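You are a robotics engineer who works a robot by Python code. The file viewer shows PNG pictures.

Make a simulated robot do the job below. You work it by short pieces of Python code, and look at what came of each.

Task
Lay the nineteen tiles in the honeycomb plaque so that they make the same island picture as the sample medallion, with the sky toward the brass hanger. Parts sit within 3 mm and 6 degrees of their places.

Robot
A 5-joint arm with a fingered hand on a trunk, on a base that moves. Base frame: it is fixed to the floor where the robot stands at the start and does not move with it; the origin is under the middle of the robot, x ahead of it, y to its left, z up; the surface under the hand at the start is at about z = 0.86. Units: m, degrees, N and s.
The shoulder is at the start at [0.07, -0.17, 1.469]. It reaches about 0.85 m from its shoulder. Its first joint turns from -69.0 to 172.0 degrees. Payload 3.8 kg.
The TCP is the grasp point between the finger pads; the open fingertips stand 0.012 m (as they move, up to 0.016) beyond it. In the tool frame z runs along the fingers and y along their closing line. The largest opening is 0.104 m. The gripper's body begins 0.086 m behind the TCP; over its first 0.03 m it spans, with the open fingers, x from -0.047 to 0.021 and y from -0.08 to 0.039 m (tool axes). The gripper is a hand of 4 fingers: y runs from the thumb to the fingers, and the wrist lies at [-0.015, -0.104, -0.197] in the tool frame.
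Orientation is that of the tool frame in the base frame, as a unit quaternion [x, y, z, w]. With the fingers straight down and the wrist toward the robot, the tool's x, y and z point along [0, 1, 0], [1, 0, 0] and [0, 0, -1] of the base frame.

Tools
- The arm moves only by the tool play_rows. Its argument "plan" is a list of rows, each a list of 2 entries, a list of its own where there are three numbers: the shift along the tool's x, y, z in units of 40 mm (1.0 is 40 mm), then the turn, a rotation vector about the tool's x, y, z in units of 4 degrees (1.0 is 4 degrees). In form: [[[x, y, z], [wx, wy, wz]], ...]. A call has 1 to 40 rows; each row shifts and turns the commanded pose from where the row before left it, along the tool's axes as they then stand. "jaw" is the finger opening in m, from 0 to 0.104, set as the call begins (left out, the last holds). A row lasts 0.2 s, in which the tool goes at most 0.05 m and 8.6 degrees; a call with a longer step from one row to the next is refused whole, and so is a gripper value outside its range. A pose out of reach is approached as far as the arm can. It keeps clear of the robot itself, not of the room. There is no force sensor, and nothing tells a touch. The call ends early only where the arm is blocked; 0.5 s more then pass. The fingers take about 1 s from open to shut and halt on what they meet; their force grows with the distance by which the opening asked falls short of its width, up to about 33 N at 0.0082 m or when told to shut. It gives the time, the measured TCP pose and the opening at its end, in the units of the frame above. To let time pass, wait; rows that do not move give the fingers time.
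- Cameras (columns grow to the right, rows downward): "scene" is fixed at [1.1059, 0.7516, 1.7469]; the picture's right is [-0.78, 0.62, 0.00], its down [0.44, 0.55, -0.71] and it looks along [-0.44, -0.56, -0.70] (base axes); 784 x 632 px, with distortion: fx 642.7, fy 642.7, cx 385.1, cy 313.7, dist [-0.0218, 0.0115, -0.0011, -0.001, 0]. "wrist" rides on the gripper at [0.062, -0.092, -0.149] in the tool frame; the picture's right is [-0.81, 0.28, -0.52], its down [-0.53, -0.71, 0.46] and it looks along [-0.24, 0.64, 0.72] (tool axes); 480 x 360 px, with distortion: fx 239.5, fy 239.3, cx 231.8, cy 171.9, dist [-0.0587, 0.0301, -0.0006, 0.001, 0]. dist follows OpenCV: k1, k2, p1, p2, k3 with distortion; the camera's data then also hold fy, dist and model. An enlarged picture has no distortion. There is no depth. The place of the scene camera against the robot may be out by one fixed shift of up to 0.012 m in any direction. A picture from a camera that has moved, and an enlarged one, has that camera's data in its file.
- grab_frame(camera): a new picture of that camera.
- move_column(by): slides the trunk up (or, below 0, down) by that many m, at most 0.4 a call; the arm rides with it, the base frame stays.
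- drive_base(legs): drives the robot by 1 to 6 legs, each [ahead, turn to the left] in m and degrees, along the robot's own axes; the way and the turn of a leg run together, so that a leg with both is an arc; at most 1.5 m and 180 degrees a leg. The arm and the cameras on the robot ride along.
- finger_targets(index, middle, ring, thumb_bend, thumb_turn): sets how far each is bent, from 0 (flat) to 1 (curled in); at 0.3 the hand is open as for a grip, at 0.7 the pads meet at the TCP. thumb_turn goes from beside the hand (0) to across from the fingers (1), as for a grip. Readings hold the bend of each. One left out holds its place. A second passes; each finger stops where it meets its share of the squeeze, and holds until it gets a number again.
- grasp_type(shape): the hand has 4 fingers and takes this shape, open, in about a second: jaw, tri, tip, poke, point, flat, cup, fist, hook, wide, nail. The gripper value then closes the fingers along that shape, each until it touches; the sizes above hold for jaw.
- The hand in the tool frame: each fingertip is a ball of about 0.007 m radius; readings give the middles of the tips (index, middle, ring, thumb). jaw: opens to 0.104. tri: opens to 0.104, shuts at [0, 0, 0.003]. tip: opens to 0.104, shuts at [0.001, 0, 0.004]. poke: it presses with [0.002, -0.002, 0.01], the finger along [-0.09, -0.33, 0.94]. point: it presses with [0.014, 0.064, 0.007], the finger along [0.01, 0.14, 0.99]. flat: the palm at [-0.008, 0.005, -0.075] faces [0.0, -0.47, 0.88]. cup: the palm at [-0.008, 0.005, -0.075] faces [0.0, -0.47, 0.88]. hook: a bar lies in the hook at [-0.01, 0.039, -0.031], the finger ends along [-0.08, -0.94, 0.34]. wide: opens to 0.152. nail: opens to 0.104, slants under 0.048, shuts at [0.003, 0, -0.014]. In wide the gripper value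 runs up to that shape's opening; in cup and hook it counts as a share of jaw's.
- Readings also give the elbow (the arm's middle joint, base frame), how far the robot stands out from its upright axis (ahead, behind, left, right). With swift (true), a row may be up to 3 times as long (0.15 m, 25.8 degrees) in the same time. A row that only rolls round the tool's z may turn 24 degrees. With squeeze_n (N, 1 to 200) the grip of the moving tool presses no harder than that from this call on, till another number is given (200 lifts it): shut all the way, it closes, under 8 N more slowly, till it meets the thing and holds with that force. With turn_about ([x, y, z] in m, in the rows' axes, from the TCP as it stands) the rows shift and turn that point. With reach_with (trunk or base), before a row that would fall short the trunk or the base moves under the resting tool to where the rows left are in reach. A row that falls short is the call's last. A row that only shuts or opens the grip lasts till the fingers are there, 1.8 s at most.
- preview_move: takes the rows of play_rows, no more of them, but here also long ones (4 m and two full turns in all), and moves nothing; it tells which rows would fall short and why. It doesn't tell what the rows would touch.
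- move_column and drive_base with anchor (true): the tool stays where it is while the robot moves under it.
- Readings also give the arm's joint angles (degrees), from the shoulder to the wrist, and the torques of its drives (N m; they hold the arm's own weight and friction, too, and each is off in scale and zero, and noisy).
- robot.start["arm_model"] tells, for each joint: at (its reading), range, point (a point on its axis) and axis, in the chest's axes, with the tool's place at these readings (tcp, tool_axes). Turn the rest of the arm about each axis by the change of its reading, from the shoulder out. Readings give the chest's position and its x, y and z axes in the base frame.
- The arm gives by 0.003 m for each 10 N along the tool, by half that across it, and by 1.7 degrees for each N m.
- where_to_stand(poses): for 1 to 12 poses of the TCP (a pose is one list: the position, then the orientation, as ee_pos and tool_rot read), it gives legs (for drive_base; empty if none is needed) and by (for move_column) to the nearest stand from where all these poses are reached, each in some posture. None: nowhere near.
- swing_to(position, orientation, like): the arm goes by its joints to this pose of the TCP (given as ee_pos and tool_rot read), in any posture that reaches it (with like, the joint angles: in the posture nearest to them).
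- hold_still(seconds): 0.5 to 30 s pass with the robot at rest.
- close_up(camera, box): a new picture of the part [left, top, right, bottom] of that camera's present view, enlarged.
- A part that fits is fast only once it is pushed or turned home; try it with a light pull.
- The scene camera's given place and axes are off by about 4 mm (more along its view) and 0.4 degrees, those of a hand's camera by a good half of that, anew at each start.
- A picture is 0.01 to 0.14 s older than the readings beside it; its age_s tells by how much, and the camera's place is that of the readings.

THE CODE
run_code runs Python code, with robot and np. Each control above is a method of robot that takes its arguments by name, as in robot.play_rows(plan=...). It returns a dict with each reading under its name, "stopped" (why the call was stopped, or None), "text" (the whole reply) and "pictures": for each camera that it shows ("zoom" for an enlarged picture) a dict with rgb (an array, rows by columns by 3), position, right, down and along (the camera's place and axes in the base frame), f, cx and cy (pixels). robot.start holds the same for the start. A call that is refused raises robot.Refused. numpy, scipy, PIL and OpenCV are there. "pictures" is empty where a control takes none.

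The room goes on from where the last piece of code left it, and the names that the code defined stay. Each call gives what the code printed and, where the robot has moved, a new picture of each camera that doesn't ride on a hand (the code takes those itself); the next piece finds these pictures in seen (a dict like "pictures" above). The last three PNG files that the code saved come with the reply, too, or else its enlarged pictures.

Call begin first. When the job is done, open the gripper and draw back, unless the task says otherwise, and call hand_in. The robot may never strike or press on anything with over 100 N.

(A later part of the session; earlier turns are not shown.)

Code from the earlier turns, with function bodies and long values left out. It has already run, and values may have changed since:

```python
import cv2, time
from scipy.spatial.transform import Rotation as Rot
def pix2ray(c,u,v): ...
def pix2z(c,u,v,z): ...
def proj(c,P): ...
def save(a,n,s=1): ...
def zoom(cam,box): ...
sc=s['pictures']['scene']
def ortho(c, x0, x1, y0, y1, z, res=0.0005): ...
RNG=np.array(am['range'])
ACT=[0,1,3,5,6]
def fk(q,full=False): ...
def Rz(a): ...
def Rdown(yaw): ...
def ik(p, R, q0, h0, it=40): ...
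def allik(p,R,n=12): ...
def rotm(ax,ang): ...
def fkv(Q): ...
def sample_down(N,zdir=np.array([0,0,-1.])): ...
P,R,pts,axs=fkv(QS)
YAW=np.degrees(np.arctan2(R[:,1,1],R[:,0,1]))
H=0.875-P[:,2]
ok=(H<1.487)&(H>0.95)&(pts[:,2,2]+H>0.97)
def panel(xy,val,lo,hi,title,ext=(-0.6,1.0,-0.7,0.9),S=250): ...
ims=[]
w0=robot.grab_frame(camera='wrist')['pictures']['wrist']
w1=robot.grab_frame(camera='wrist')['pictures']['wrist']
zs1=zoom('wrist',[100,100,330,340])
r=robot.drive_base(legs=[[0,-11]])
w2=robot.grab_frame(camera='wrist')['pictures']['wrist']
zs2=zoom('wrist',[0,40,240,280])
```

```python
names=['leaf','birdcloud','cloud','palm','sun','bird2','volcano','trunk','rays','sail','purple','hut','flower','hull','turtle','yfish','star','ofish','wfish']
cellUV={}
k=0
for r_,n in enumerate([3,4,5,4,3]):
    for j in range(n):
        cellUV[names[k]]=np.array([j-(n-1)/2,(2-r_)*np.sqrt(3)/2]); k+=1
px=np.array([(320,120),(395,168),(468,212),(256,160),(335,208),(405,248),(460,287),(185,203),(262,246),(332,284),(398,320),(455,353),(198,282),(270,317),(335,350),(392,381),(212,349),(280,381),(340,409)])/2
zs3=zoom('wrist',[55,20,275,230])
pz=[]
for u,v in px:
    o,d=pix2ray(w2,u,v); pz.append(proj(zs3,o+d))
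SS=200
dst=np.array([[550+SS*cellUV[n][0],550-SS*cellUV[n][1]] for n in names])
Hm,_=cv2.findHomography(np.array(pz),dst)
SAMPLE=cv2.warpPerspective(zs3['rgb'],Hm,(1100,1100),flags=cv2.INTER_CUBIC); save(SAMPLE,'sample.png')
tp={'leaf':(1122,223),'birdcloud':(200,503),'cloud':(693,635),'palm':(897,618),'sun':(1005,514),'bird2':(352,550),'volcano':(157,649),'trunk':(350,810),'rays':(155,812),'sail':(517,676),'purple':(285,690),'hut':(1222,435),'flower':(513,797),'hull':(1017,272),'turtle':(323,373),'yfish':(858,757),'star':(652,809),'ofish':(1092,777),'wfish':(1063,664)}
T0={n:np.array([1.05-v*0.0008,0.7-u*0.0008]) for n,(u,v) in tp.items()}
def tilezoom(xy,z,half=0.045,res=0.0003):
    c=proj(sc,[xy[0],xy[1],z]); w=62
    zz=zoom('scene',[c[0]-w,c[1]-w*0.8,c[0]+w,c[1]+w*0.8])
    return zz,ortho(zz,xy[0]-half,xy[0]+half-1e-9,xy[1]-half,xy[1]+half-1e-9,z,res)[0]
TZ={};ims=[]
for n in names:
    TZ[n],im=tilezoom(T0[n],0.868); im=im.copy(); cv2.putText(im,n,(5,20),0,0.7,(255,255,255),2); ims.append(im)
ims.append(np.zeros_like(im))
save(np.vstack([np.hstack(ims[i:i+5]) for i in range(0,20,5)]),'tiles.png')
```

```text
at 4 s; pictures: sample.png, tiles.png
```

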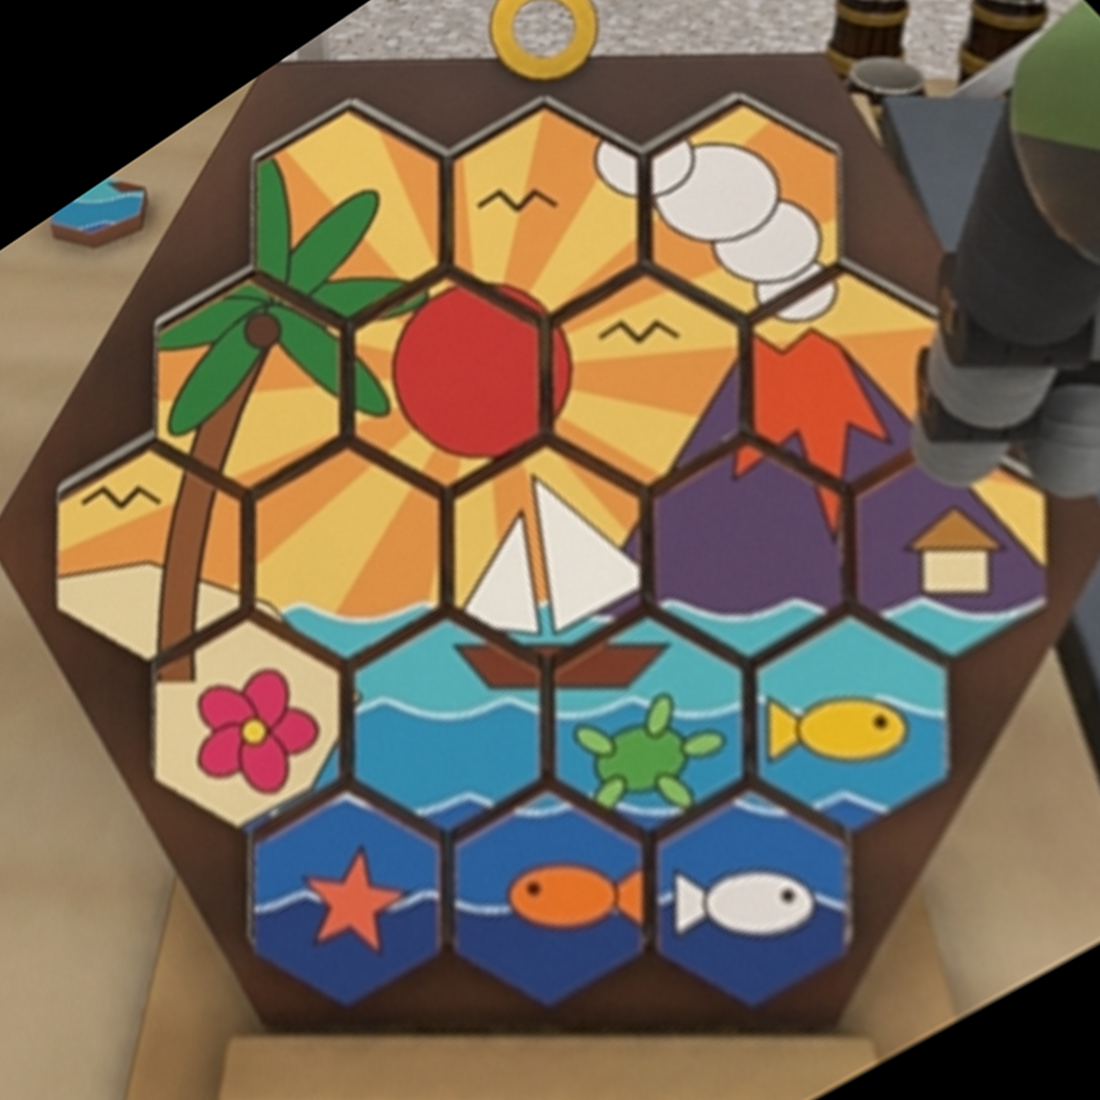

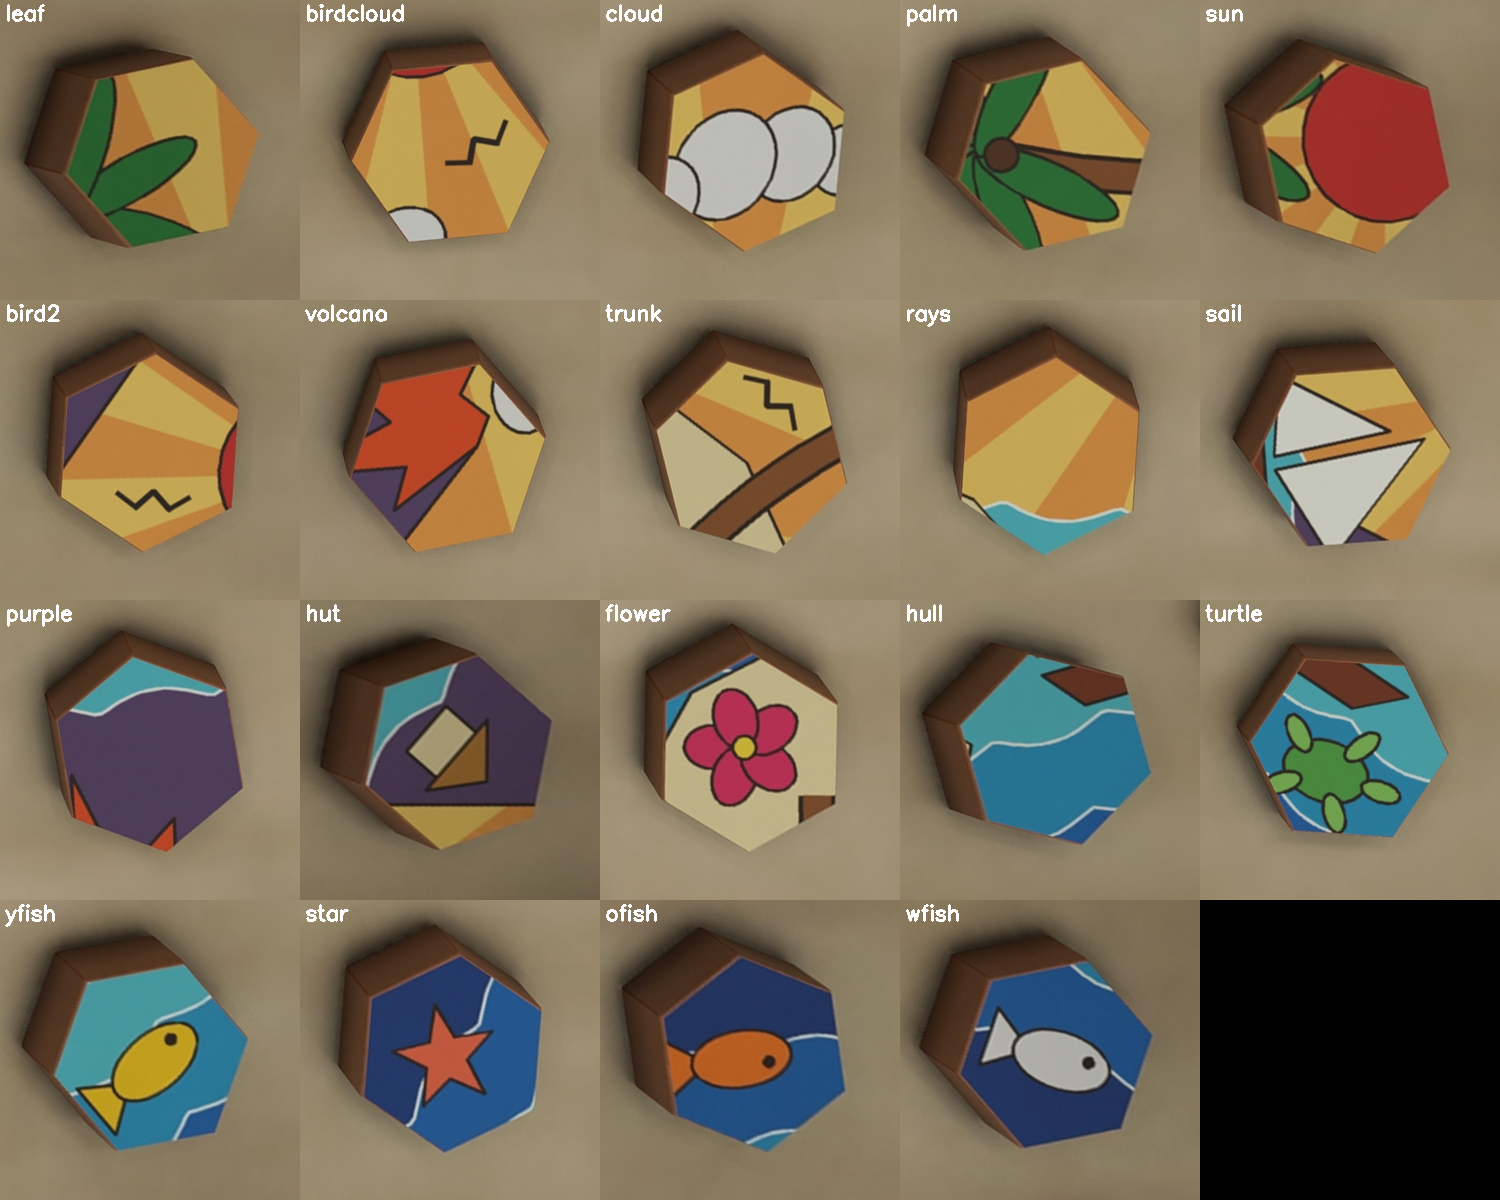

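```python
def hexpts(a,ang):  # a: across flats; ang: direction of a vertex (deg) ; world xy
    t=np.radians(ang+60*np.arange(6)); return a/np.sqrt(3)*np.stack([np.cos(t),np.sin(t)],1)
PITCH=0.057
g=np.arange(-0.03,0.0301,0.0005); GU,GV=np.meshgrid(g,g)
def inhex(u,v,a): return (np.abs(u)<a/2)&(np.abs(u*0.5+v*0.866)<a/2)&(np.abs(-u*0.5+v*0.866)<a/2)
mk=inhex(GU,GV,0.046); TU,TV=GU[mk],GV[mk]
def samp(img,uv):
    uv=uv.astype(np.float32).reshape(1,-1,2)
    return cv2.remap(img,uv[...,0],uv[...,1],cv2.INTER_LINEAR)[0].astype(float)
SB=cv2.GaussianBlur(SAMPLE,(0,0),2)
TPL={n:samp(SB,np.stack([550+SS*(cellUV[n][0]+TU/PITCH),550-SS*(cellUV[n][1]+TV/PITCH)],1)) for n in names}
def tile_world(xy,ang,u,v,z):
    a=np.radians(ang); up=np.array([np.cos(a),np.sin(a)]); rt=np.array([np.sin(a),-np.cos(a)])
    p=np.asarray(xy)+np.outer(u,rt)+np.outer(v,up); return np.c_[p,np.full(len(p),z)]
def ncc(a,b):
    a=a-a.mean(0);b=b-b.mean(0); return (a*b).sum()/np.sqrt((a*a).sum()*(b*b).sum())
from scipy.optimize import minimize,least_squares
TILE={}
for n in names:
    c=TZ[n]; im=cv2.GaussianBlur(c['rgb'],(0,0),2)
    f=lambda x:-ncc(TPL[n],samp(im,proj(c,tile_world(T0[n]+x[:2]/1000,x[2],TU,TV,0.868))))
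    sc_=[(f(np.array([0,0,a])),a) for a in range(-180,180,4)]; a=min(sc_)[1]
    o=minimize(f,[0,0,a],method='Nelder-Mead',options=dict(initial_simplex=np.array([0,0,a])+np.vstack([np.zeros(3),np.eye(3)*2]),xatol=0.05))
    TILE[n]=np.r_[T0[n]+o.x[:2]/1000,o.x[2]]
    print(n,TILE[n],round(-o.fun,3))
for p in [(210,603),(730,62),(675,42),(533,5),(150,25),(499,297),(520,289),(637,372),(622,385),(625,322)]: print(p,pix2z(sc,*p,0.0),pix2z(sc,*p,0.2))
for p in [(716,452),(640,555),(575,630),(325,175),(100,352),(312,630),(50,245)]: print(p,pix2z(sc,*p,0.858))
```

```text
leaf [  0.8735  -0.2033 -18.337 ] 0.991
birdcloud [   0.6443    0.5399 -145.2698] 0.976
cloud [ 0.5435  0.1447 53.5351] 0.993
palm [  0.5541  -0.0167 103.4801] 0.996
sun [ 0.6388 -0.1066 11.6852] 0.991
bird2 [  0.6082   0.42   175.805 ] 0.984
volcano [  0.5276   0.5746 -79.9328] 0.871
trunk [  0.4005   0.4183 -46.0103] 0.991
rays [ 0.3993  0.5751 -3.8773] 0.994
sail [  0.5061   0.2854 -86.0317] 0.991
purple [   0.4966    0.4726 -170.7095] 0.989
hut [   0.7018   -0.2803 -130.5109] 0.971
flower [   0.411     0.2904 -181.1262] 0.994
hull [ 0.8333 -0.1157 15.49  ] 0.989
turtle [  0.7521   0.4413 -34.0737] 0.97
yfish [ 0.4421  0.0136 40.0884] 0.985
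star [   0.4005    0.1778 -124.2464] 0.988
ofish [   0.4265   -0.1743 -171.991 ] 0.99
wfish [  0.5181  -0.1521 -18.9575] 0.979
(210, 603) [ 1.0512 -0.0686  0.    ] [1.0574 0.0253 0.2   ]
(730, 62) [-3.2262 -1.0772  0.    ] [-2.7302 -0.8679  0.2   ]
(675, 42) [-3.228  -1.4914  0.    ] [-2.7318 -1.2346  0.2   ]
(533, 5) [-2.9892 -2.5815  0.    ] [-2.5203 -2.1999  0.2   ]
(150, 25) [-0.52   -4.0206  0.    ] [-0.3339 -3.4743  0.2   ]
(499, 297) [-0.4159 -0.4344  0.    ] [-0.2416 -0.2986  0.2   ]
(520, 289) [-0.5167 -0.4149  0.    ] [-0.331  -0.2814  0.2   ]
(637, 372) [-0.5197  0.1489  0.    ] [-0.3336  0.2179  0.2   ]
(622, 385) [-0.4285  0.1522  0.    ] [-0.2528  0.2208  0.2   ]
(625, 322) [-0.6946 -0.0331  0.    ] [-0.4885  0.0568  0.2   ]
(716, 452) [0.3206 0.6297 0.858 ]
(640, 555) [0.5636 0.6574 0.858 ]
(575, 630) [0.7173 0.6662 0.858 ]
(325, 175) [ 0.3503 -0.4451  0.858 ]
(100, 352) [ 1.0232 -0.2083  0.858 ]
(312, 630) [0.9889 0.4494 0.858 ]
(50, 245) [ 0.9913 -0.5916  0.858 ]
at 4 s; pictures: none, as the robot has not moved
```

```python
WV=[w0,w1,w2]
r=robot.drive_base(legs=[[-0.5,0]]); print(r['robot x, y, heading'])
b1=zoom('scene',[480,130,784,380]); save(b1['rgb'],'a.png')
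ims=[]
for k in range(3):
    r=robot.drive_base(legs=[[0,30]]); print(r['robot x, y, heading'],r['ee_pos'],r['stands out'])
    w=robot.grab_frame(camera='wrist')['pictures']['wrist']; WV.append(w); ims.append(w['rgb'])
save(np.hstack(ims),'w.png',1.3)
b2=zoom('scene',[480,130,784,380]); save(b2['rgb'],'b.png')
```

```text
[-0.6885, -0.0044, 0.9]
[-0.6902, -0.0087, 30.8] [0.0203, -0.1734, 1.1536] [0.603, 0.272, 0.309, 0.57]
[-0.6899, -0.0121, 61.1] [0.0061, 0.2082, 1.1533] [0.602, 0.272, 0.309, 0.57]
[-0.6931, -0.0086, 91.3] [-0.1974, 0.5279, 1.1511] [0.602, 0.272, 0.309, 0.57]
at 14 s; pictures: scene, a.png, w.png, b.png
```

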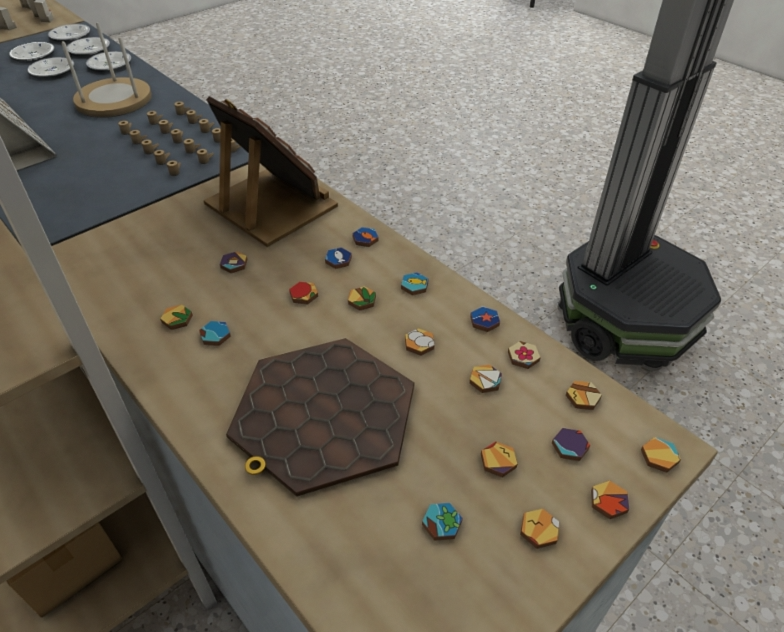

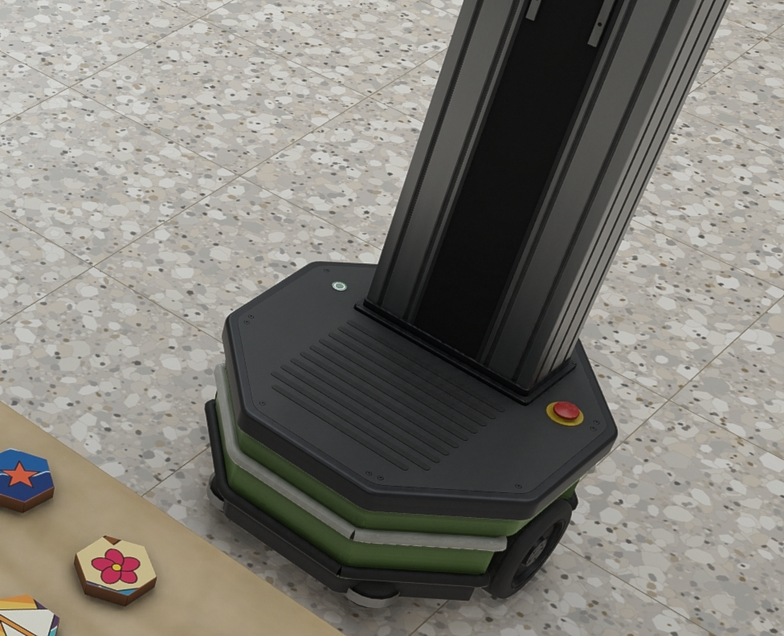

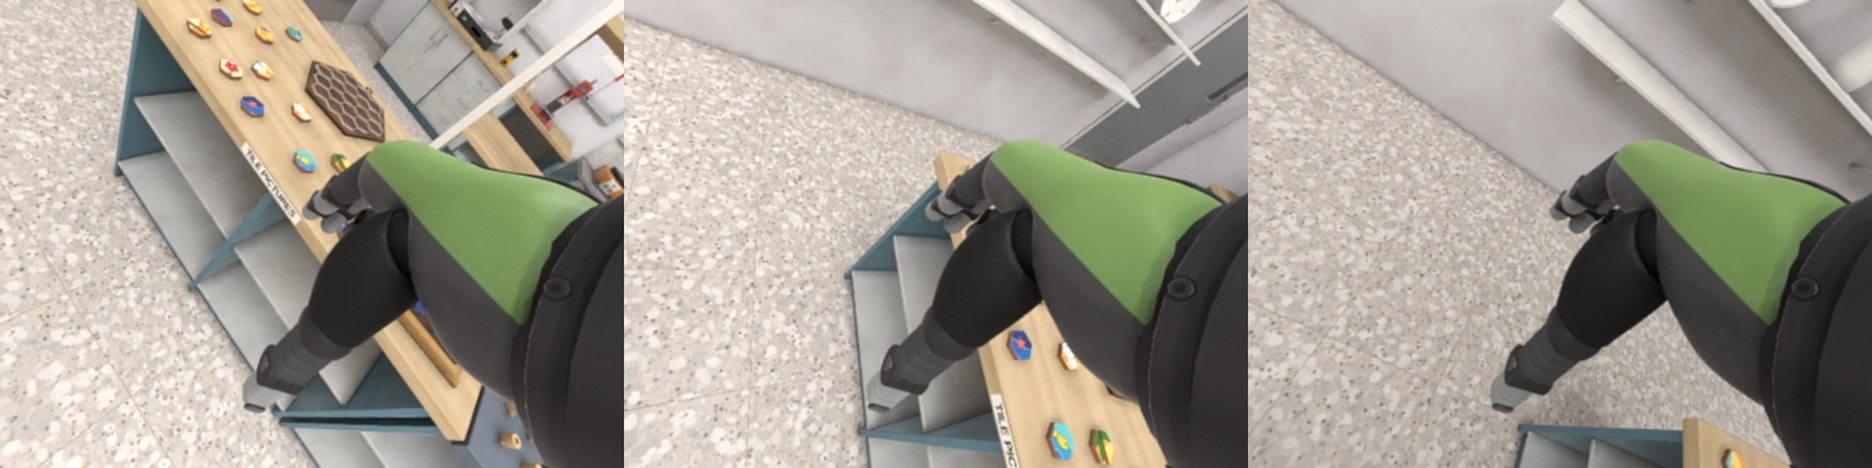

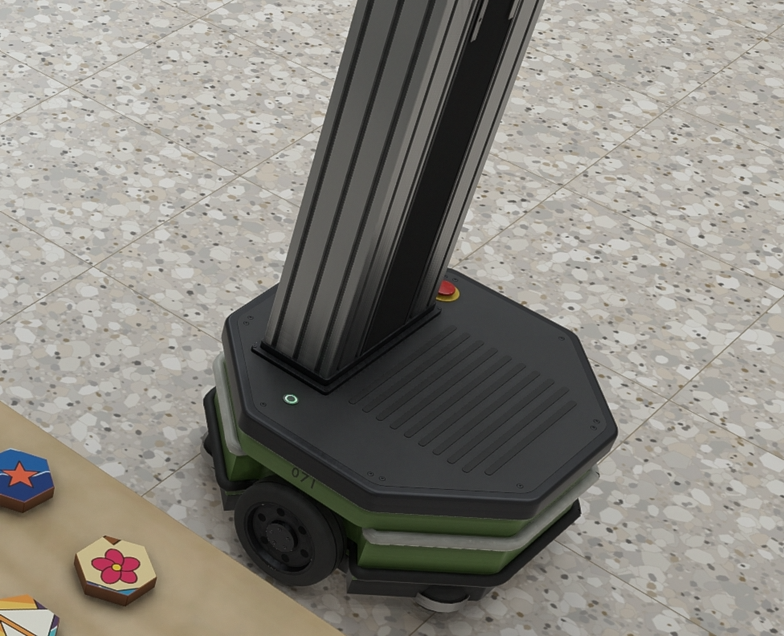

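```python
for w,pp in ((WV[3],[(118,176),(193,288),(280,425)]),(WV[4],[(847-624,275),(862-624,432),(800-624,83),(1000-624,140)]),(WV[5],[(1521-1248,428),(1300-1248,35),(1550-1248,190)])):
    for p in pp: print(p,pix2z(w,p[0]/1.3,p[1]/1.3,0.02))
QS=sample_down(1500000); P,R,pts,axs=fkv(QS)
YAW=np.degrees(np.arctan2(R[:,1,1],R[:,0,1])); H=0.875-P[:,2]
mar=np.minimum(QS[:,ACT]-RNG[ACT,0],RNG[ACT,1]-QS[:,ACT])
for Hmin,em in ((1.0,4),(1.05,15),(1.1,20)):
  ok=(H<1.40)&(H>Hmin)&(pts[:,2,2]+H>1.0)&(mar.min(1)>4)&(QS[:,3]>em)
  idx=np.where(ok)[0]
  print('Hmin',Hmin)
  for psi in range(-140,181,20):
    th=np.radians(psi-YAW[idx]); D=np.cos(th)*P[idx,0]-np.sin(th)*P[idx,1]
    i=idx[D.argmax()]
    print(psi,round(D.max(),3),'head',round((psi-YAW[i]+180)%360-180),'rel',P[i,:2],round(YAW[i]),'H',round(H[i],2),QS[i,ACT].round())
```

```text
(118, 176) [0.3617 0.6069 0.02  ]
(193, 288) [0.3922 0.0166 0.02  ]
(280, 425) [ 0.3984 -0.6303  0.02  ]
(223, 275) [0.3627 0.6197 0.02  ]
(238, 432) [0.3887 0.013  0.02  ]
(176, 83) [0.1253 1.7671 0.02  ]
(376, 140) [1.7748 1.894  0.02  ]
(273, 428) [0.3618 0.6124 0.02  ]
(52, 35) [-1.407   1.6814  0.02  ]
(302, 190) [0.0676 1.8125 0.02  ]
Hmin 1.0
-140 0.727 head 62 rel [ 0.2173 -0.7081] 158 H 1.17 [  61.   65.    6. -111.  134.]
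-120 0.767 head 72 rel [ 0.1438 -0.7603] 168 H 1.12 [  56.   74.   12. -110.  116.]
-100 0.803 head 72 rel [ 0.1354 -0.801 ] -172 H 1.09 [  52.   77.   18. -103.   97.]
-80 0.839 head 74 rel [ 0.1354 -0.8333] -154 H 1.1 [ 52.  77.  14. -88.  83.]
-60 0.872 head 72 rel [ 0.1905 -0.8547] -132 H 1.1 [ 55.  75.  16. -78.  66.]
-40 0.897 head 71 rel [ 0.2333 -0.8684] -111 H 1.09 [ 63.  74.  14. -68.  46.]
-20 0.912 head 68 rel [ 0.3208 -0.8539] -88 H 1.08 [ 74.  69.  12. -62.  25.]
0 0.912 head 66 rel [ 0.3952 -0.8222] -66 H 1.04 [ 89.  65.   7. -59.   2.]
20 0.896 head 75 rel [ 0.2796 -0.8525] -55 H 1.0 [105.  76.   6. -66. -25.]
40 0.877 head 67 rel [ 0.3839 -0.7905] -27 H 1.04 [-62. 109.  15.  58. 132.]
60 0.846 head 73 rel [ 0.3445 -0.7787] -13 H 1.06 [-56. 104.  17.  66. 114.]
80 0.81 head 74 rel [ 0.3363 -0.746 ] 6 H 1.04 [-52. 104.  15.  79.  99.]
100 0.773 head 73 rel [ 0.329  -0.7074] 27 H 1.06 [-52. 104.  19.  87.  82.]
120 0.742 head 73 rel [ 0.2973 -0.684 ] 47 H 1.05 [-56. 104.  16. 101.  64.]
140 0.718 head 68 rel [ 0.3211 -0.6438] 72 H 1.05 [-62. 111.  18. 110.  47.]
160 0.684 head 55 rel [ 0.4479 -0.5209] 105 H 1.01 [-62. 132.  30. 111.  36.]
180 0.637 head 61 rel [ 0.4865 -0.4573] 119 H 1.0 [-61. 141.  35. 111.  30.]
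Hmin 1.05
-140 0.701 head 46 rel [ 0.3194 -0.6661] 174 H 1.22 [  56.   53.   15. -110.  132.]
-120 0.765 head 67 rel [ 0.1975 -0.7479] 173 H 1.14 [  55.   68.   15. -110.  117.]
-100 0.803 head 72 rel [ 0.1354 -0.801 ] -172 H 1.09 [  52.   77.   18. -103.   97.]
-80 0.839 head 76 rel [ 0.1276 -0.8337] -156 H 1.08 [ 53.  79.  16. -91.  82.]
-60 0.872 head 72 rel [ 0.1905 -0.8547] -132 H 1.1 [ 55.  75.  16. -78.  66.]
-40 0.897 head 71 rel [ 0.2369 -0.868 ] -111 H 1.08 [ 64.  74.  16. -70.  45.]
-20 0.911 head 68 rel [ 0.3217 -0.8529] -88 H 1.06 [ 75.  69.  16. -66.  24.]
0 0.903 head 63 rel [ 0.4986 -0.7607] -63 H 1.05 [ 81.  54.  15. -64.  12.]
20 0.871 head 91 rel [-0.0314 -0.8704] -71 H 1.05 [112. 102.  15. -70. -38.]
40 0.877 head 69 rel [ 0.352  -0.8051] -29 H 1.06 [-62. 106.  15.  57. 131.]
60 0.846 head 73 rel [ 0.3445 -0.7787] -13 H 1.06 [-56. 104.  17.  66. 114.]
80 0.81 head 73 rel [ 0.345  -0.7414] 7 H 1.06 [-52. 104.  19.  75.  98.]
100 0.773 head 73 rel [ 0.329  -0.7074] 27 H 1.06 [-52. 104.  19.  87.  82.]
120 0.742 head 73 rel [ 0.2973 -0.684 ] 47 H 1.05 [-56. 104.  16. 101.  64.]
140 0.717 head 75 rel [ 0.2844 -0.6658] 65 H 1.06 [-62. 106.  15. 109.  49.]
160 0.677 head 60 rel [ 0.4401 -0.5273] 100 H 1.05 [-62. 128.  36. 103.  38.]
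180 0.621 head 60 rel [ 0.487 -0.438] 120 H 1.05 [-61. 141.  46. 100.  30.]
Hmin 1.1
-140 0.684 head 40 rel [ 0.3753 -0.6177] -180 H 1.25 [  53.   45.   21. -111.  135.]
-120 0.758 head 60 rel [ 0.2621 -0.7234] 180 H 1.17 [  53.   61.   20. -110.  119.]
-100 0.802 head 70 rel [ 0.1766 -0.79  ] -170 H 1.1 [  52.   73.   21. -105.   99.]
-80 0.837 head 67 rel [ 0.1967 -0.8253] -147 H 1.1 [ 52.  73.  21. -91.  81.]
-60 0.87 head 70 rel [ 0.2357 -0.8402] -130 H 1.1 [ 54.  71.  21. -82.  68.]
-40 0.895 head 69 rel [ 0.3026 -0.8423] -109 H 1.1 [ 60.  68.  20. -72.  51.]
-20 0.905 head 58 rel [ 0.469  -0.7746] -78 H 1.11 [ 69.  55.  20. -64.  30.]
0 0.887 head 59 rel [ 0.5879 -0.6808] -59 H 1.1 [ 74.  44.  20. -63.  19.]
20 0.854 head 70 rel [ 0.1637 -0.8504] -50 H 1.19 [-62.  86.  22.  40. 129.]
40 0.874 head 71 rel [ 0.3582 -0.8009] -31 H 1.1 [-62. 105.  24.  48. 131.]
60 0.843 head 74 rel [ 0.314  -0.7863] -14 H 1.1 [-55.  99.  21.  60. 110.]
80 0.807 head 75 rel [ 0.3008 -0.7538] 5 H 1.1 [-53.  98.  21.  72.  93.]
100 0.77 head 73 rel [ 0.295  -0.7144] 27 H 1.1 [-54.  99.  22.  85.  77.]
120 0.739 head 76 rel [ 0.2725 -0.6925] 44 H 1.1 [-57.  99.  21.  95.  62.]
140 0.711 head 76 rel [ 0.2937 -0.6603] 64 H 1.1 [-62. 105.  24. 100.  49.]
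160 0.657 head 71 rel [ 0.4108 -0.5532] 89 H 1.1 [-62. 121.  41.  94.  42.]
180 0.592 head 58 rel [ 0.4811 -0.3977] 122 H 1.1 [-61. 143.  60.  88.  30.]
at 14 s; pictures: none, as the robot has not moved
```

```python
obj=np.array([[cellUV[n][0]*PITCH,cellUV[n][1]*PITCH,0] for n in names])
K=np.array([[zs3['f'],0,zs3['cx']],[0,zs3['f'],zs3['cy']],[0,0,1]])
_,rv,tv=cv2.solvePnP(obj,np.array(pz),K,None)
Rc=np.array([zs3['right'],zs3['down'],zs3['along']]).T
Rs=Rc@cv2.Rodrigues(rv)[0]; ts=Rc@tv[:,0]+zs3['position']
print('sample centre',ts,'\n',Rs)
cor=np.array([[0.168*np.cos(a),0.168*np.sin(a),0] for a in np.radians(np.arange(0,360,60))]+[[0,0.175,0]])
print(cor@Rs.T+ts)
# easel obstacle cloud
pp=[[u,v,w_] for u in np.arange(-0.17,0.171,0.01) for v in np.arange(-0.15,0.181,0.01) for w_ in (0,-0.025) if (abs(u)*0.866+abs(v)*0.5<0.152 and v<0.15) or (abs(u)<0.02)]
EAS=np.array(pp)@Rs.T+ts
e0=np.array([0.404,-0.314]);e1=np.array([0.620,-0.276])-e0;e2=np.array([0.03,-0.244])
EAS=np.vstack([EAS,[[*(e0+a*e1+b*e2),0.872] for a in np.linspace(0,1,20) for b in np.linspace(0,1,20)],[[*(e0+0.93*e1+b*e2),z] for b in (0.3,0.7) for z in np.arange(0.87,1.1,0.01)]])
from scipy.spatial import cKDTree
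EK=cKDTree(EAS)
def body(q,b,h):
    p,R,pts,axs=fk(q,True)
    S=[];Rr=[]
    def seg(a,c,r,n):
        for t in np.linspace(0,1,n): S.append(a+(c-a)*t); Rr.append(r)
    seg(pts[1],pts[2],0.065,6); seg(pts[2],pts[3],0.055,6)
    seg(pts[3],p+R@[-0.012,-0.005,-0.08],0.048,4)
    for t,r in (([0.062,-0.092,-0.149],0.03),([-0.01,0.04,-0.045],0.035),([-0.01,0.045,-0.012],0.025),([0,-0.045,-0.04],0.025),([0,-0.045,-0.005],0.015)):
        S.append(p+R@t);Rr.append(r)
    S=np.array(S)@Rz(b[2]).T+[b[0],b[1],h]; return S,np.array(Rr)
def clear(q,b,h):
    S,Rr=body(q,b,h)
    de=(EK.query(S)[0]-Rr).min()
    ds=(np.hypot(np.maximum(1.025-S[:,0],0),np.maximum(S[:,1]+0.04,0))-Rr).min()
    dt=(S[:16,2]-Rr[:16]-0.87).min()
    return min(de,ds),dt
def xline(y): return 0.040-0.04*y
def wrap(a): return (a+180)%360-180
def torob(p,yaw,b): return Rz(-b[2])@(np.array(p)-[b[0],b[1],0]),Rdown(yaw-b[2])
# library of branch-A postures with a robustness score
okA=(QS[:,0]<15)&(QS[:,1]>40)&(H<1.36)&(H>1.02)&(pts[:,2,2]+H>1.03)&(mar.min(1)>3)&(QS[:,3]>12)&(P[:,1]<-0.3)
LQ,LP,LY,LH,Lm=QS[okA],P[okA],YAW[okA],H[okA],mar[okA]
J=np.zeros((len(LQ),6,6)); J[:,:3,:5]=np.cross(axs[okA],LP[:,None]-pts[okA]).transpose(0,2,1); J[:,3:,:5]=axs[okA].transpose(0,2,1); J[:,2,5]=1
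Ji=np.linalg.inv(J)
# how far (m, with 1cm ~ 2 deg) the tool can move before a joint hits its limit or the trunk needs 2.5 cm
sens=np.sqrt(Ji[:,:,0]**2+Ji[:,:,1]**2+(Ji[:,:,5]*3.5)**2)
lim=np.c_[np.radians(np.minimum(Lm,25)),np.full(len(LQ),0.025)]; lim[:,2]=np.radians(np.minimum(Lm[:,2]/2,25))
LS=(lim/sens).min(1)
print(len(LQ),np.percentile(LS,[10,50,90,99]))
def stances(p,yaw,n=1,near=None,tol=0.006):
    th=yaw-LY; c,s_=np.cos(np.radians(th)),np.sin(np.radians(th))
    bx=p[0]-(c*LP[:,0]-s_*LP[:,1]); by=p[1]-(s_*LP[:,0]+c*LP[:,1]); d=bx-xline(by)
    k=np.where((d<0.002)&(d>-tol)&(by>-0.45)&(by<1.1))[0]
    sc_=np.minimum(LS[k],0.03)
    if near is not None: sc_=sc_-0.004*np.abs(by[k]-near[1])-0.00002*np.abs(wrap(th[k]-near[2]))
    out=[]
    for i in k[np.argsort(-sc_)][:400]:
        b=np.array([bx[i],by[i],wrap(th[i])]); h=p[2]-LP[i,2]
        ce,ct=clear(LQ[i],b,h)
        if ce>0.03 and ct>0.04:
            out.append(dict(b=b,q=LQ[i],h=h,S=LS[i],ce=ce))
            if len(out)>=n: break
    return out
PC=np.array([1.05-0.0008*348,0.7-0.0008*673]); PA=10.7
def cellxy(n): return tile_world(PC,PA,[cellUV[n][0]*PITCH],[cellUV[n][1]*PITCH],0)[0,:2]
for n in names:
    print(n,cellxy(n),[(y,[round(o['S']*1000) for o in stances([*cellxy(n),0.88],y)]) for y in (-19.3,40.7,100.7)],
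      '| pick',[(round(wrap(y-PA+TILE[n][2])),[round(o['S']*1000) for o in stances([*TILE[n][:2],0.87],y-PA+TILE[n][2])]) for y in (-19.3,40.7,100.7)])
```

```text
sample centre [ 0.4888 -0.413   1.008 ] 
 [[ 0.1248  0.5018 -0.8558]
 [-0.9921  0.0517 -0.1143]
 [-0.0132  0.8634  0.5044]]
[[ 0.5097 -0.5797  1.0058]
 [ 0.5723 -0.4888  1.1325]
 [ 0.5513 -0.3222  1.1347]
 [ 0.4678 -0.2464  1.0102]
 [ 0.4053 -0.3372  0.8835]
 [ 0.4262 -0.5039  0.8813]
 [ 0.5766 -0.404   1.1591]]
57364 [0.0046 0.015  0.033  0.0465]
leaf [0.858  0.2359] [(-19.3, []), (40.7, [16]), (100.7, [])] | pick [(-48, []), (12, []), (72, [])]
birdcloud [0.8686 0.1799] [(-19.3, []), (40.7, [15]), (100.7, [])] | pick [(-175, []), (-115, []), (-55, [])]
cloud [0.8792 0.1239] [(-19.3, []), (40.7, [13]), (100.7, [])] | pick [(24, []), (84, []), (144, [])]
palm [0.8042 0.2548] [(-19.3, []), (40.7, [26]), (100.7, [4])] | pick [(73, []), (133, []), (-167, [])]
sun [0.8148 0.1988] [(-19.3, []), (40.7, [24]), (100.7, [])] | pick [(-18, []), (42, []), (102, [])]
bird2 [0.8254 0.1428] [(-19.3, []), (40.7, [23]), (100.7, [])] | pick [(146, []), (-154, []), (-94, [])]
volcano [0.836  0.0868] [(-19.3, []), (40.7, [21]), (100.7, [])] | pick [(-110, []), (-50, []), (10, [])]
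trunk [0.7504 0.2736] [(-19.3, []), (40.7, [36]), (100.7, [15])] | pick [(-76, []), (-16, []), (44, [])]
rays [0.761  0.2176] [(-19.3, []), (40.7, [31]), (100.7, [14])] | pick [(-34, []), (26, []), (86, [])]
sail [0.7716 0.1616] [(-19.3, []), (40.7, [31]), (100.7, [12])] | pick [(-116, []), (-56, []), (4, [])]
purple [0.7822 0.1056] [(-19.3, []), (40.7, [30]), (100.7, [11])] | pick [(159, []), (-141, []), (-81, [])]
hut [0.7928 0.0496] [(-19.3, []), (40.7, [30]), (100.7, [9])] | pick [(-161, []), (-101, []), (-41, [])]
flower [0.7072 0.2364] [(-19.3, [15]), (40.7, [34]), (100.7, [22])] | pick [(149, []), (-151, []), (-91, [])]
hull [0.7178 0.1804] [(-19.3, [14]), (40.7, [37]), (100.7, [21])] | pick [(-15, []), (45, []), (105, [])]
turtle [0.7284 0.1244] [(-19.3, [13]), (40.7, [35]), (100.7, [19])] | pick [(-64, []), (-4, []), (56, [])]
yfish [0.739  0.0684] [(-19.3, [12]), (40.7, [37]), (100.7, [18])] | pick [(10, []), (70, []), (130, [])]
star [0.664  0.1993] [(-19.3, [19]), (40.7, [34]), (100.7, [29])] | pick [(-154, []), (-94, []), (-34, [])]
ofish [0.6746 0.1433] [(-19.3, [18]), (40.7, [42]), (100.7, [28])] | pick [(158, []), (-142, []), (-82, [])]
wfish [0.6852 0.0873] [(-19.3, [17]), (40.7, [34]), (100.7, [27])] | pick [(-49, []), (11, []), (71, [])]
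at 14 s; pictures: none, as the robot has not moved
```

```python
def clear(q,b,h):
    S,Rr=body(q,b,h)
    de=(EK.query(S)[0]-Rr).min()
    ds=(np.hypot(np.maximum(1.025-S[:,0],0),np.maximum(S[:,1]+0.04,0))-Rr).min()
    dt=(S[:12,2]-Rr[:12]-0.87).min()
    return min(de,ds),dt
for n in names:
    print(n,[(round(wrap(y-PA+TILE[n][2])),[round(o['S']*1000) for o in stances([*TILE[n][:2],0.87],y-PA+TILE[n][2])]) for y in (-139.3,-79.3,-19.3,40.7,100.7,160.7)])
ST={}
def upd(r):
    global ST
    if 'ee_pos' in r: ST=r
    if r.get('stopped'): print('STOPPED',r['stopped'])
    return r
upd(robot.hold_still(seconds=0.5))
def base():
    a=ST['chest axes'][0]; return np.array([ST['chest position'][0],ST['chest position'][1],np.degrees(np.arctan2(a[1],a[0]))])
def hh(): return ST['chest position'][2]
def qq(): return np.array(ST['joint angles'],float)
def tcp(): return np.array(ST['ee_pos']),Rot.from_quat(ST['tool_rot']).as_matrix()
def yawof(R): return np.degrees(np.arctan2(R[1,1],R[0,1]))
def wfk(q,b,h):
    p,R=fk(q); return Rz(b[2])@p+[b[0],b[1],h],Rz(b[2])@R
def show():
    p,R=tcp(); print('t',ST['time_s'],'tcp',p,'yaw',round(yawof(R),1),'tilt',np.degrees(R[:2,2]).round(1),'open',ST['opening'],'base',base().round(4),'h',hh(),'q',qq()[ACT],'tq',np.array(ST['joint torques'])[ACT])
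show(); print(wfk(qq(),base(),hh())[0])
print(stances([*cellxy('sail'),0.88],40.7,3))
```

```text
leaf [(-168, []), (-108, []), (-48, []), (12, [13]), (72, []), (132, [])]
birdcloud [(65, [33]), (125, [26]), (-175, [3]), (-115, []), (-55, []), (5, [35])]
cloud [(-96, []), (-36, [18]), (24, [38]), (84, [31]), (144, [32]), (-156, [5])]
palm [(-47, []), (13, [41]), (73, [32]), (133, [30]), (-167, [10]), (-107, [])]
sun [(-138, []), (-78, []), (-18, [24]), (42, [39]), (102, [33]), (162, [16])]
bird2 [(26, [58]), (86, [34]), (146, [24]), (-154, []), (-94, []), (-34, [13])]
volcano [(130, [31]), (-170, [12]), (-110, []), (-50, []), (10, [31]), (70, [51])]
trunk [(164, [30]), (-136, []), (-76, []), (-16, [36]), (44, [31]), (104, [30])]
rays [(-154, [14]), (-94, []), (-34, [21]), (26, [35]), (86, [30]), (146, [38])]
sail [(124, [30]), (-176, [17]), (-116, []), (-56, []), (4, [37]), (64, [34])]
purple [(39, [35]), (99, [33]), (159, [29]), (-141, []), (-81, []), (-21, [34])]
hut [(79, []), (139, []), (-161, []), (-101, []), (-41, []), (19, [])]
flower [(29, [30]), (89, [40]), (149, [35]), (-151, [12]), (-91, []), (-31, [34])]
hull [(-135, []), (-75, []), (-15, []), (45, [21]), (105, []), (165, [])]
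turtle [(176, []), (-124, []), (-64, []), (-4, [20]), (56, [26]), (116, [9])]
yfish [(-110, []), (-50, [21]), (10, [33]), (70, [43]), (130, [44]), (-170, [20])]
star [(86, [47]), (146, [31]), (-154, [15]), (-94, []), (-34, [33]), (26, [36])]
ofish [(38, []), (98, []), (158, []), (-142, []), (-82, []), (-22, [38])]
wfish [(-169, [13]), (-109, []), (-49, [18]), (11, []), (71, []), (131, [])]
t 14.5 tcp [-0.1974  0.5279  1.1512] yaw 91.3 tilt [-0.1 -0. ] open 0.1037 base [-0.6881 -0.0079 91.272 ] h 1.469 q [-52.9 121.   82.5   7.5 121. ] tq [12.13  8.49 -3.58 -0.43 -0.03]
[-0.1976  0.5297  1.1535]
[{'b': array([ 0.0371, -0.0162, 78.4075]), 'q': array([-60.192 ,  92.5129,   0.    ,  70.3083,   0.    ,  -1.911 , 124.3995]), 'h': np.float64(1.3156026252819952), 'S': np.float64(0.030879055386434432), 'ce': np.float64(0.26504255721223785)}, {'b': array([ 0.0412,  0.0033, 67.5098]), 'q': array([-61.045 , 107.0878,   0.    ,  77.4023,   0.    ,  -3.881 , 129.7591]), 'h': np.float64(1.2782079806996873), 'S': np.float64(0.03322070829841968), 'ce': np.float64(0.26504255697910734)}, {'b': array([ 0.0338,  0.0087, 69.2623]), 'q': array([-60.6638, 103.5953,   0.    ,  74.8516,   0.    ,  -2.0527, 127.7093]), 'h': np.float64(1.2837572983408416), 'S': np.float64(0.03186204654997125), 'ce': np.float64(0.26504255720351716)}]
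at 15 s; pictures: scene
```

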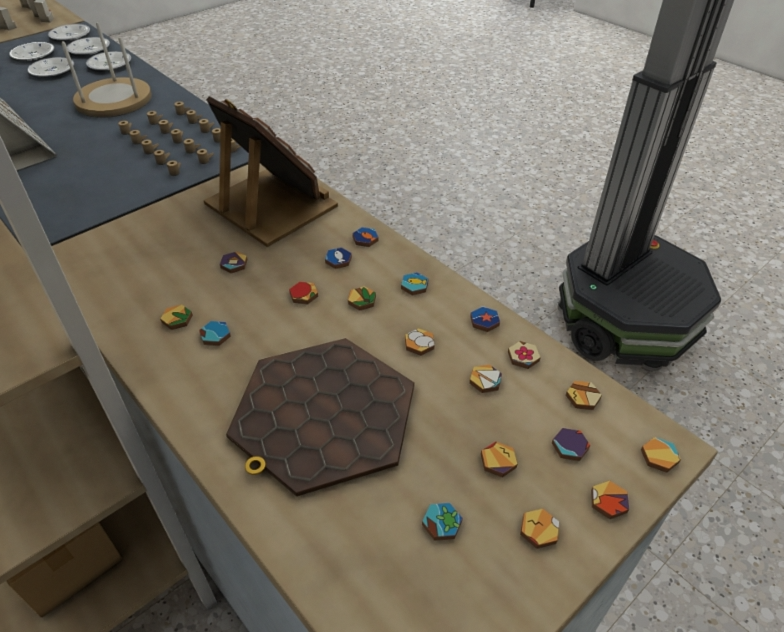

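```python
def sim_legs(b,legs):
    b=np.array(b,float); out=[b.copy()]
    for d,a in legs:
        n=int(max(abs(d)/0.02,abs(a)/2,1))+1
        for k in range(n):
            m=np.radians(b[2]+a/n/2); b=b+[d/n*np.cos(m),d/n*np.sin(m),a/n]; out.append(b.copy())
    return np.array(out)
def legs_to(b0,b1):
    d=np.array(b1[:2])-b0[:2]; L=np.linalg.norm(d); a=np.degrees(np.arctan2(d[1],d[0])); opts=[]
    for sg,hd in ((1,a),(-1,a+180)):
        t1=wrap(hd-b0[2]); t2=wrap(b1[2]-hd); opts.append((abs(t1)+abs(t2),[[0,t1],[sg*L,0],[0,t2]]))
    return [[float(x),float(y)] for x,y in min(opts)[1] if abs(x)>0.002 or abs(y)>0.3]
def drive(legs,mc=0.04):
    if not legs: return
    path=sim_legs(base(),legs); c=min(clear(qq(),b,hh())[0] for b in path)
    over=max(b[0]-xline(b[1]) for b in path)
    assert c>mc,('clearance',c); assert over<0.012,('base too near',over); assert tcp()[0][2]>0.93
    upd(robot.drive_base(legs=legs))
drive(legs_to(base(),[0.0,0.3,60])); show(); print(ST['stands out'])
w=robot.grab_frame(camera='wrist')['pictures']['wrist']; WV.append(w); save(w['rgb'],'w.png',2)
```

```text
t 23.4 tcp [0.7008 0.4855 1.1517] yaw 59.1 tilt [-0.1  0. ] open 0.1037 base [-0.0004  0.2915 59.1827] h 1.4685 q [-53.  121.   82.5   7.5 121. ] tq [12.16  8.2  -3.35 -0.38 -0.04]
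[0.601, 0.272, 0.309, 0.57]
at 23 s; pictures: scene, w.png
```

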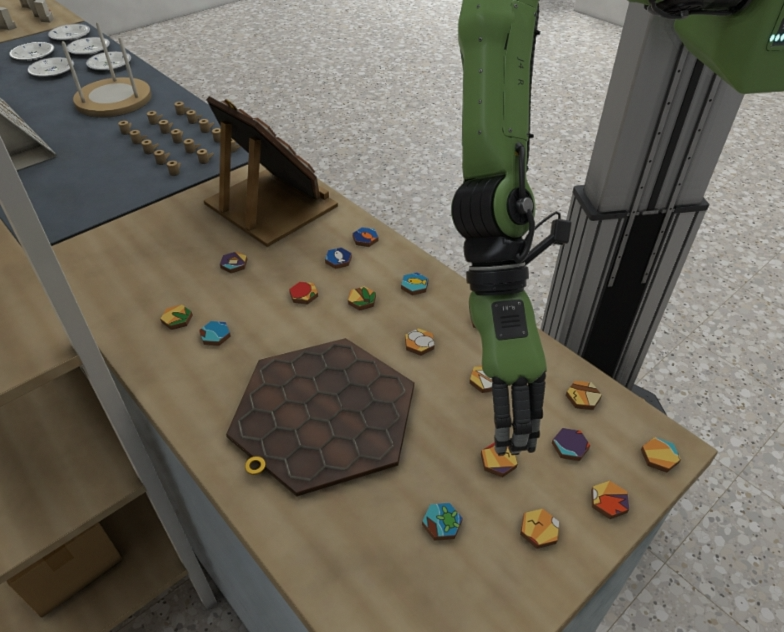

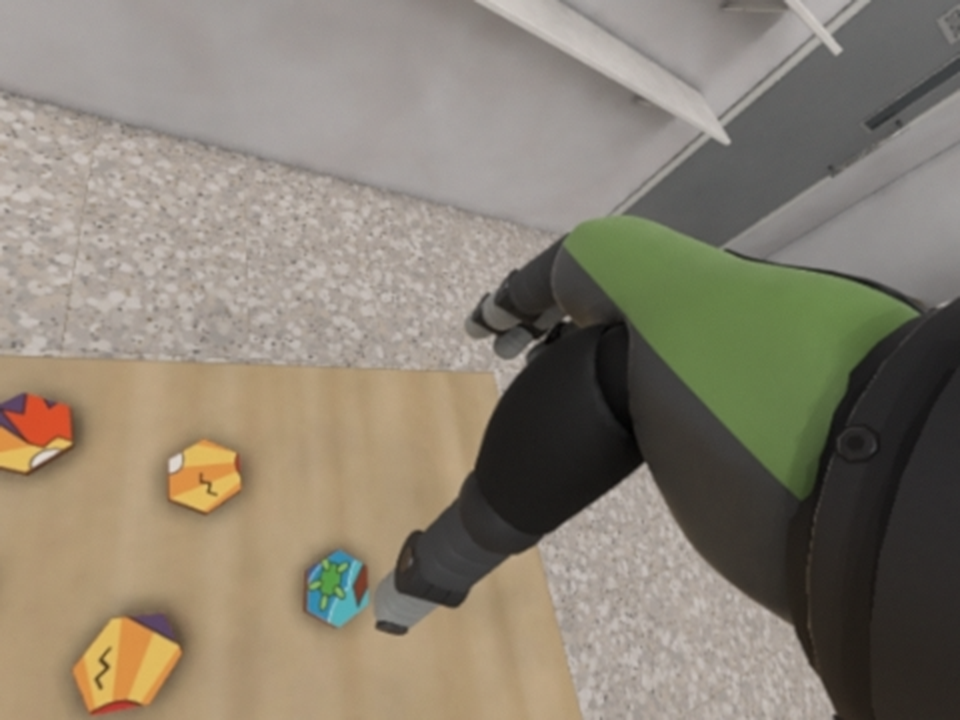

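```python
def edge_meas(c,img,P,N,rngm,step=None):
    # P: nx3 points on edges, N: nx3 outward normals; returns offset (m) of strongest colour step and strength
    ts=np.linspace(-rngm,rngm,41)
    X=P[:,None,:]+ts[None,:,None]*N[:,None,:]
    v=samp(img,proj(c,X.reshape(-1,3))).reshape(len(P),len(ts),3)
    g=np.linalg.norm(v[:,2:]-v[:,:-2],axis=2); k=np.clip(g.argmax(1),1,g.shape[1]-2); i=np.arange(len(P))
    a,b,cc=g[i,k-1],g[i,k],g[i,k+1]; off=np.clip(0.5*(a-cc)/np.minimum(a-2*b+cc,-1e-6),-1,1)
    return ts[k+1]+off*(ts[1]-ts[0]),b
def hexedges(x,a,z,m=14):
    t=np.radians(x[2]+30+60*np.arange(6)); n=np.stack([np.cos(t),np.sin(t)],1); tg=np.stack([-n[:,1],n[:,0]],1)
    ss=np.linspace(-0.4,0.4,m)*a/np.sqrt(3)
    P=x[:2]+n[:,None]*a/2+tg[:,None]*ss[None,:,None]; N=np.repeat(n,m,0)
    return np.c_[P.reshape(-1,2),np.full(6*m,z)],np.c_[N,np.zeros(6*m)],np.tile(ss,6)
def hexfit(c,x,z,a=0.051,fita=True,rs=(0.003,0.0015,0.001)):
    img=cv2.GaussianBlur(c['rgb'].astype(np.float32),(0,0),1.0); x=np.array(x,float)
    for rr in rs:
        P,N,ss=hexedges(x,a,z); d,w=edge_meas(c,img,P,N,rr)
        A=np.c_[N[:,:2],-ss,np.full(len(d),0.5*fita)]
        o=least_squares(lambda u:(A@u-d*1000),np.zeros(4),loss='cauchy',f_scale=0.25)
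        x[:2]+=o.x[:2]/1000; x[2]+=np.degrees(o.x[2]/1000); a+=o.x[3]/1000*fita
    return x,a,np.median(np.abs(o.fun))
TILE['volcano']=np.array([0.5285,0.5745,-49.])
ims=[]
for n in names:
    x,a,e=hexfit(TZ[n],TILE[n],0.868); x,a,e=hexfit(TZ[n],x,0.868,a); print(n,x,round(a*1000,2),round(e,2),(x-TILE[n])*[1000,1000,1]); TILE[n]=x
    gg=np.arange(-0.036,0.036,0.0003); U,V=np.meshgrid(gg,-gg)
    uv=proj(TZ[n],tile_world(x[:2],x[2],U.ravel(),V.ravel(),0.868)).reshape(*U.shape,2).astype(np.float32)
    im=cv2.remap(TZ[n]['rgb'],uv[...,0],uv[...,1],cv2.INTER_CUBIC)
    hp=(hexpts(a,90)/0.0003+120); cv2.polylines(im,[np.round(hp*16).astype(np.int32)],True,(0,255,0),1,cv2.LINE_AA,4); ims.append(im)
ims.append(np.zeros_like(im))
save(np.vstack([np.hstack(ims[i:i+5]) for i in range(0,20,5)]),'tiles.png')
```

```text
leaf [  0.8708  -0.2015 -17.8203] 50.95 0.13 [-2.6685  1.8226  0.5168]
birdcloud [   0.6473    0.54   -144.8021] 51.4 0.06 [2.9858 0.1974 0.4677]
cloud [ 0.5414  0.1444 54.6233] 51.31 0.07 [-2.0791 -0.3008  1.0882]
palm [  0.5539  -0.019  104.1006] 50.93 0.09 [-0.1549 -2.2829  0.6205]
sun [ 0.6372 -0.1057 12.3638] 51.13 0.19 [-1.5965  0.8227  0.6787]
bird2 [  0.6093   0.4187 176.2437] 51.37 0.08 [ 1.0852 -1.2922  0.4387]
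volcano [  0.5287   0.5763 -50.8965] 53.67 0.59 [ 0.2311  1.8269 -1.8965]
trunk [  0.3999   0.4196 -45.8284] 51.44 0.07 [-0.5096  1.3466  0.1819]
rays [ 0.3987  0.5761 -3.5701] 51.39 0.06 [-0.613   1.0566  0.3071]
sail [  0.5072   0.286  -86.2848] 51.32 0.09 [ 1.0845  0.6116 -0.2532]
purple [   0.4968    0.4721 -170.0086] 51.36 0.07 [ 0.2586 -0.5296  0.7008]
hut [   0.7015   -0.2801 -131.1573] 51.21 0.09 [-0.3668  0.2513 -0.6464]
flower [   0.4117    0.2895 -180.9379] 51.28 0.07 [ 0.7417 -0.9272  0.1883]
hull [ 0.8328 -0.1151 15.9344] 51.12 0.08 [-0.4995  0.5306  0.4443]
turtle [  0.7523   0.442  -33.7856] 51.24 0.07 [0.1789 0.6399 0.2881]
yfish [ 0.4423  0.0135 40.4957] 51.27 0.07 [ 0.1591 -0.0454  0.4073]
star [   0.4016    0.1777 -124.1923] 50.95 0.1 [ 1.1466 -0.1105  0.0541]
ofish [   0.427    -0.1747 -172.0458] 50.81 0.11 [ 0.5155 -0.4656 -0.0548]
wfish [  0.5176  -0.1522 -18.7713] 51.04 0.14 [-0.4788 -0.1048  0.1862]
at 23 s; pictures: tiles.png
```

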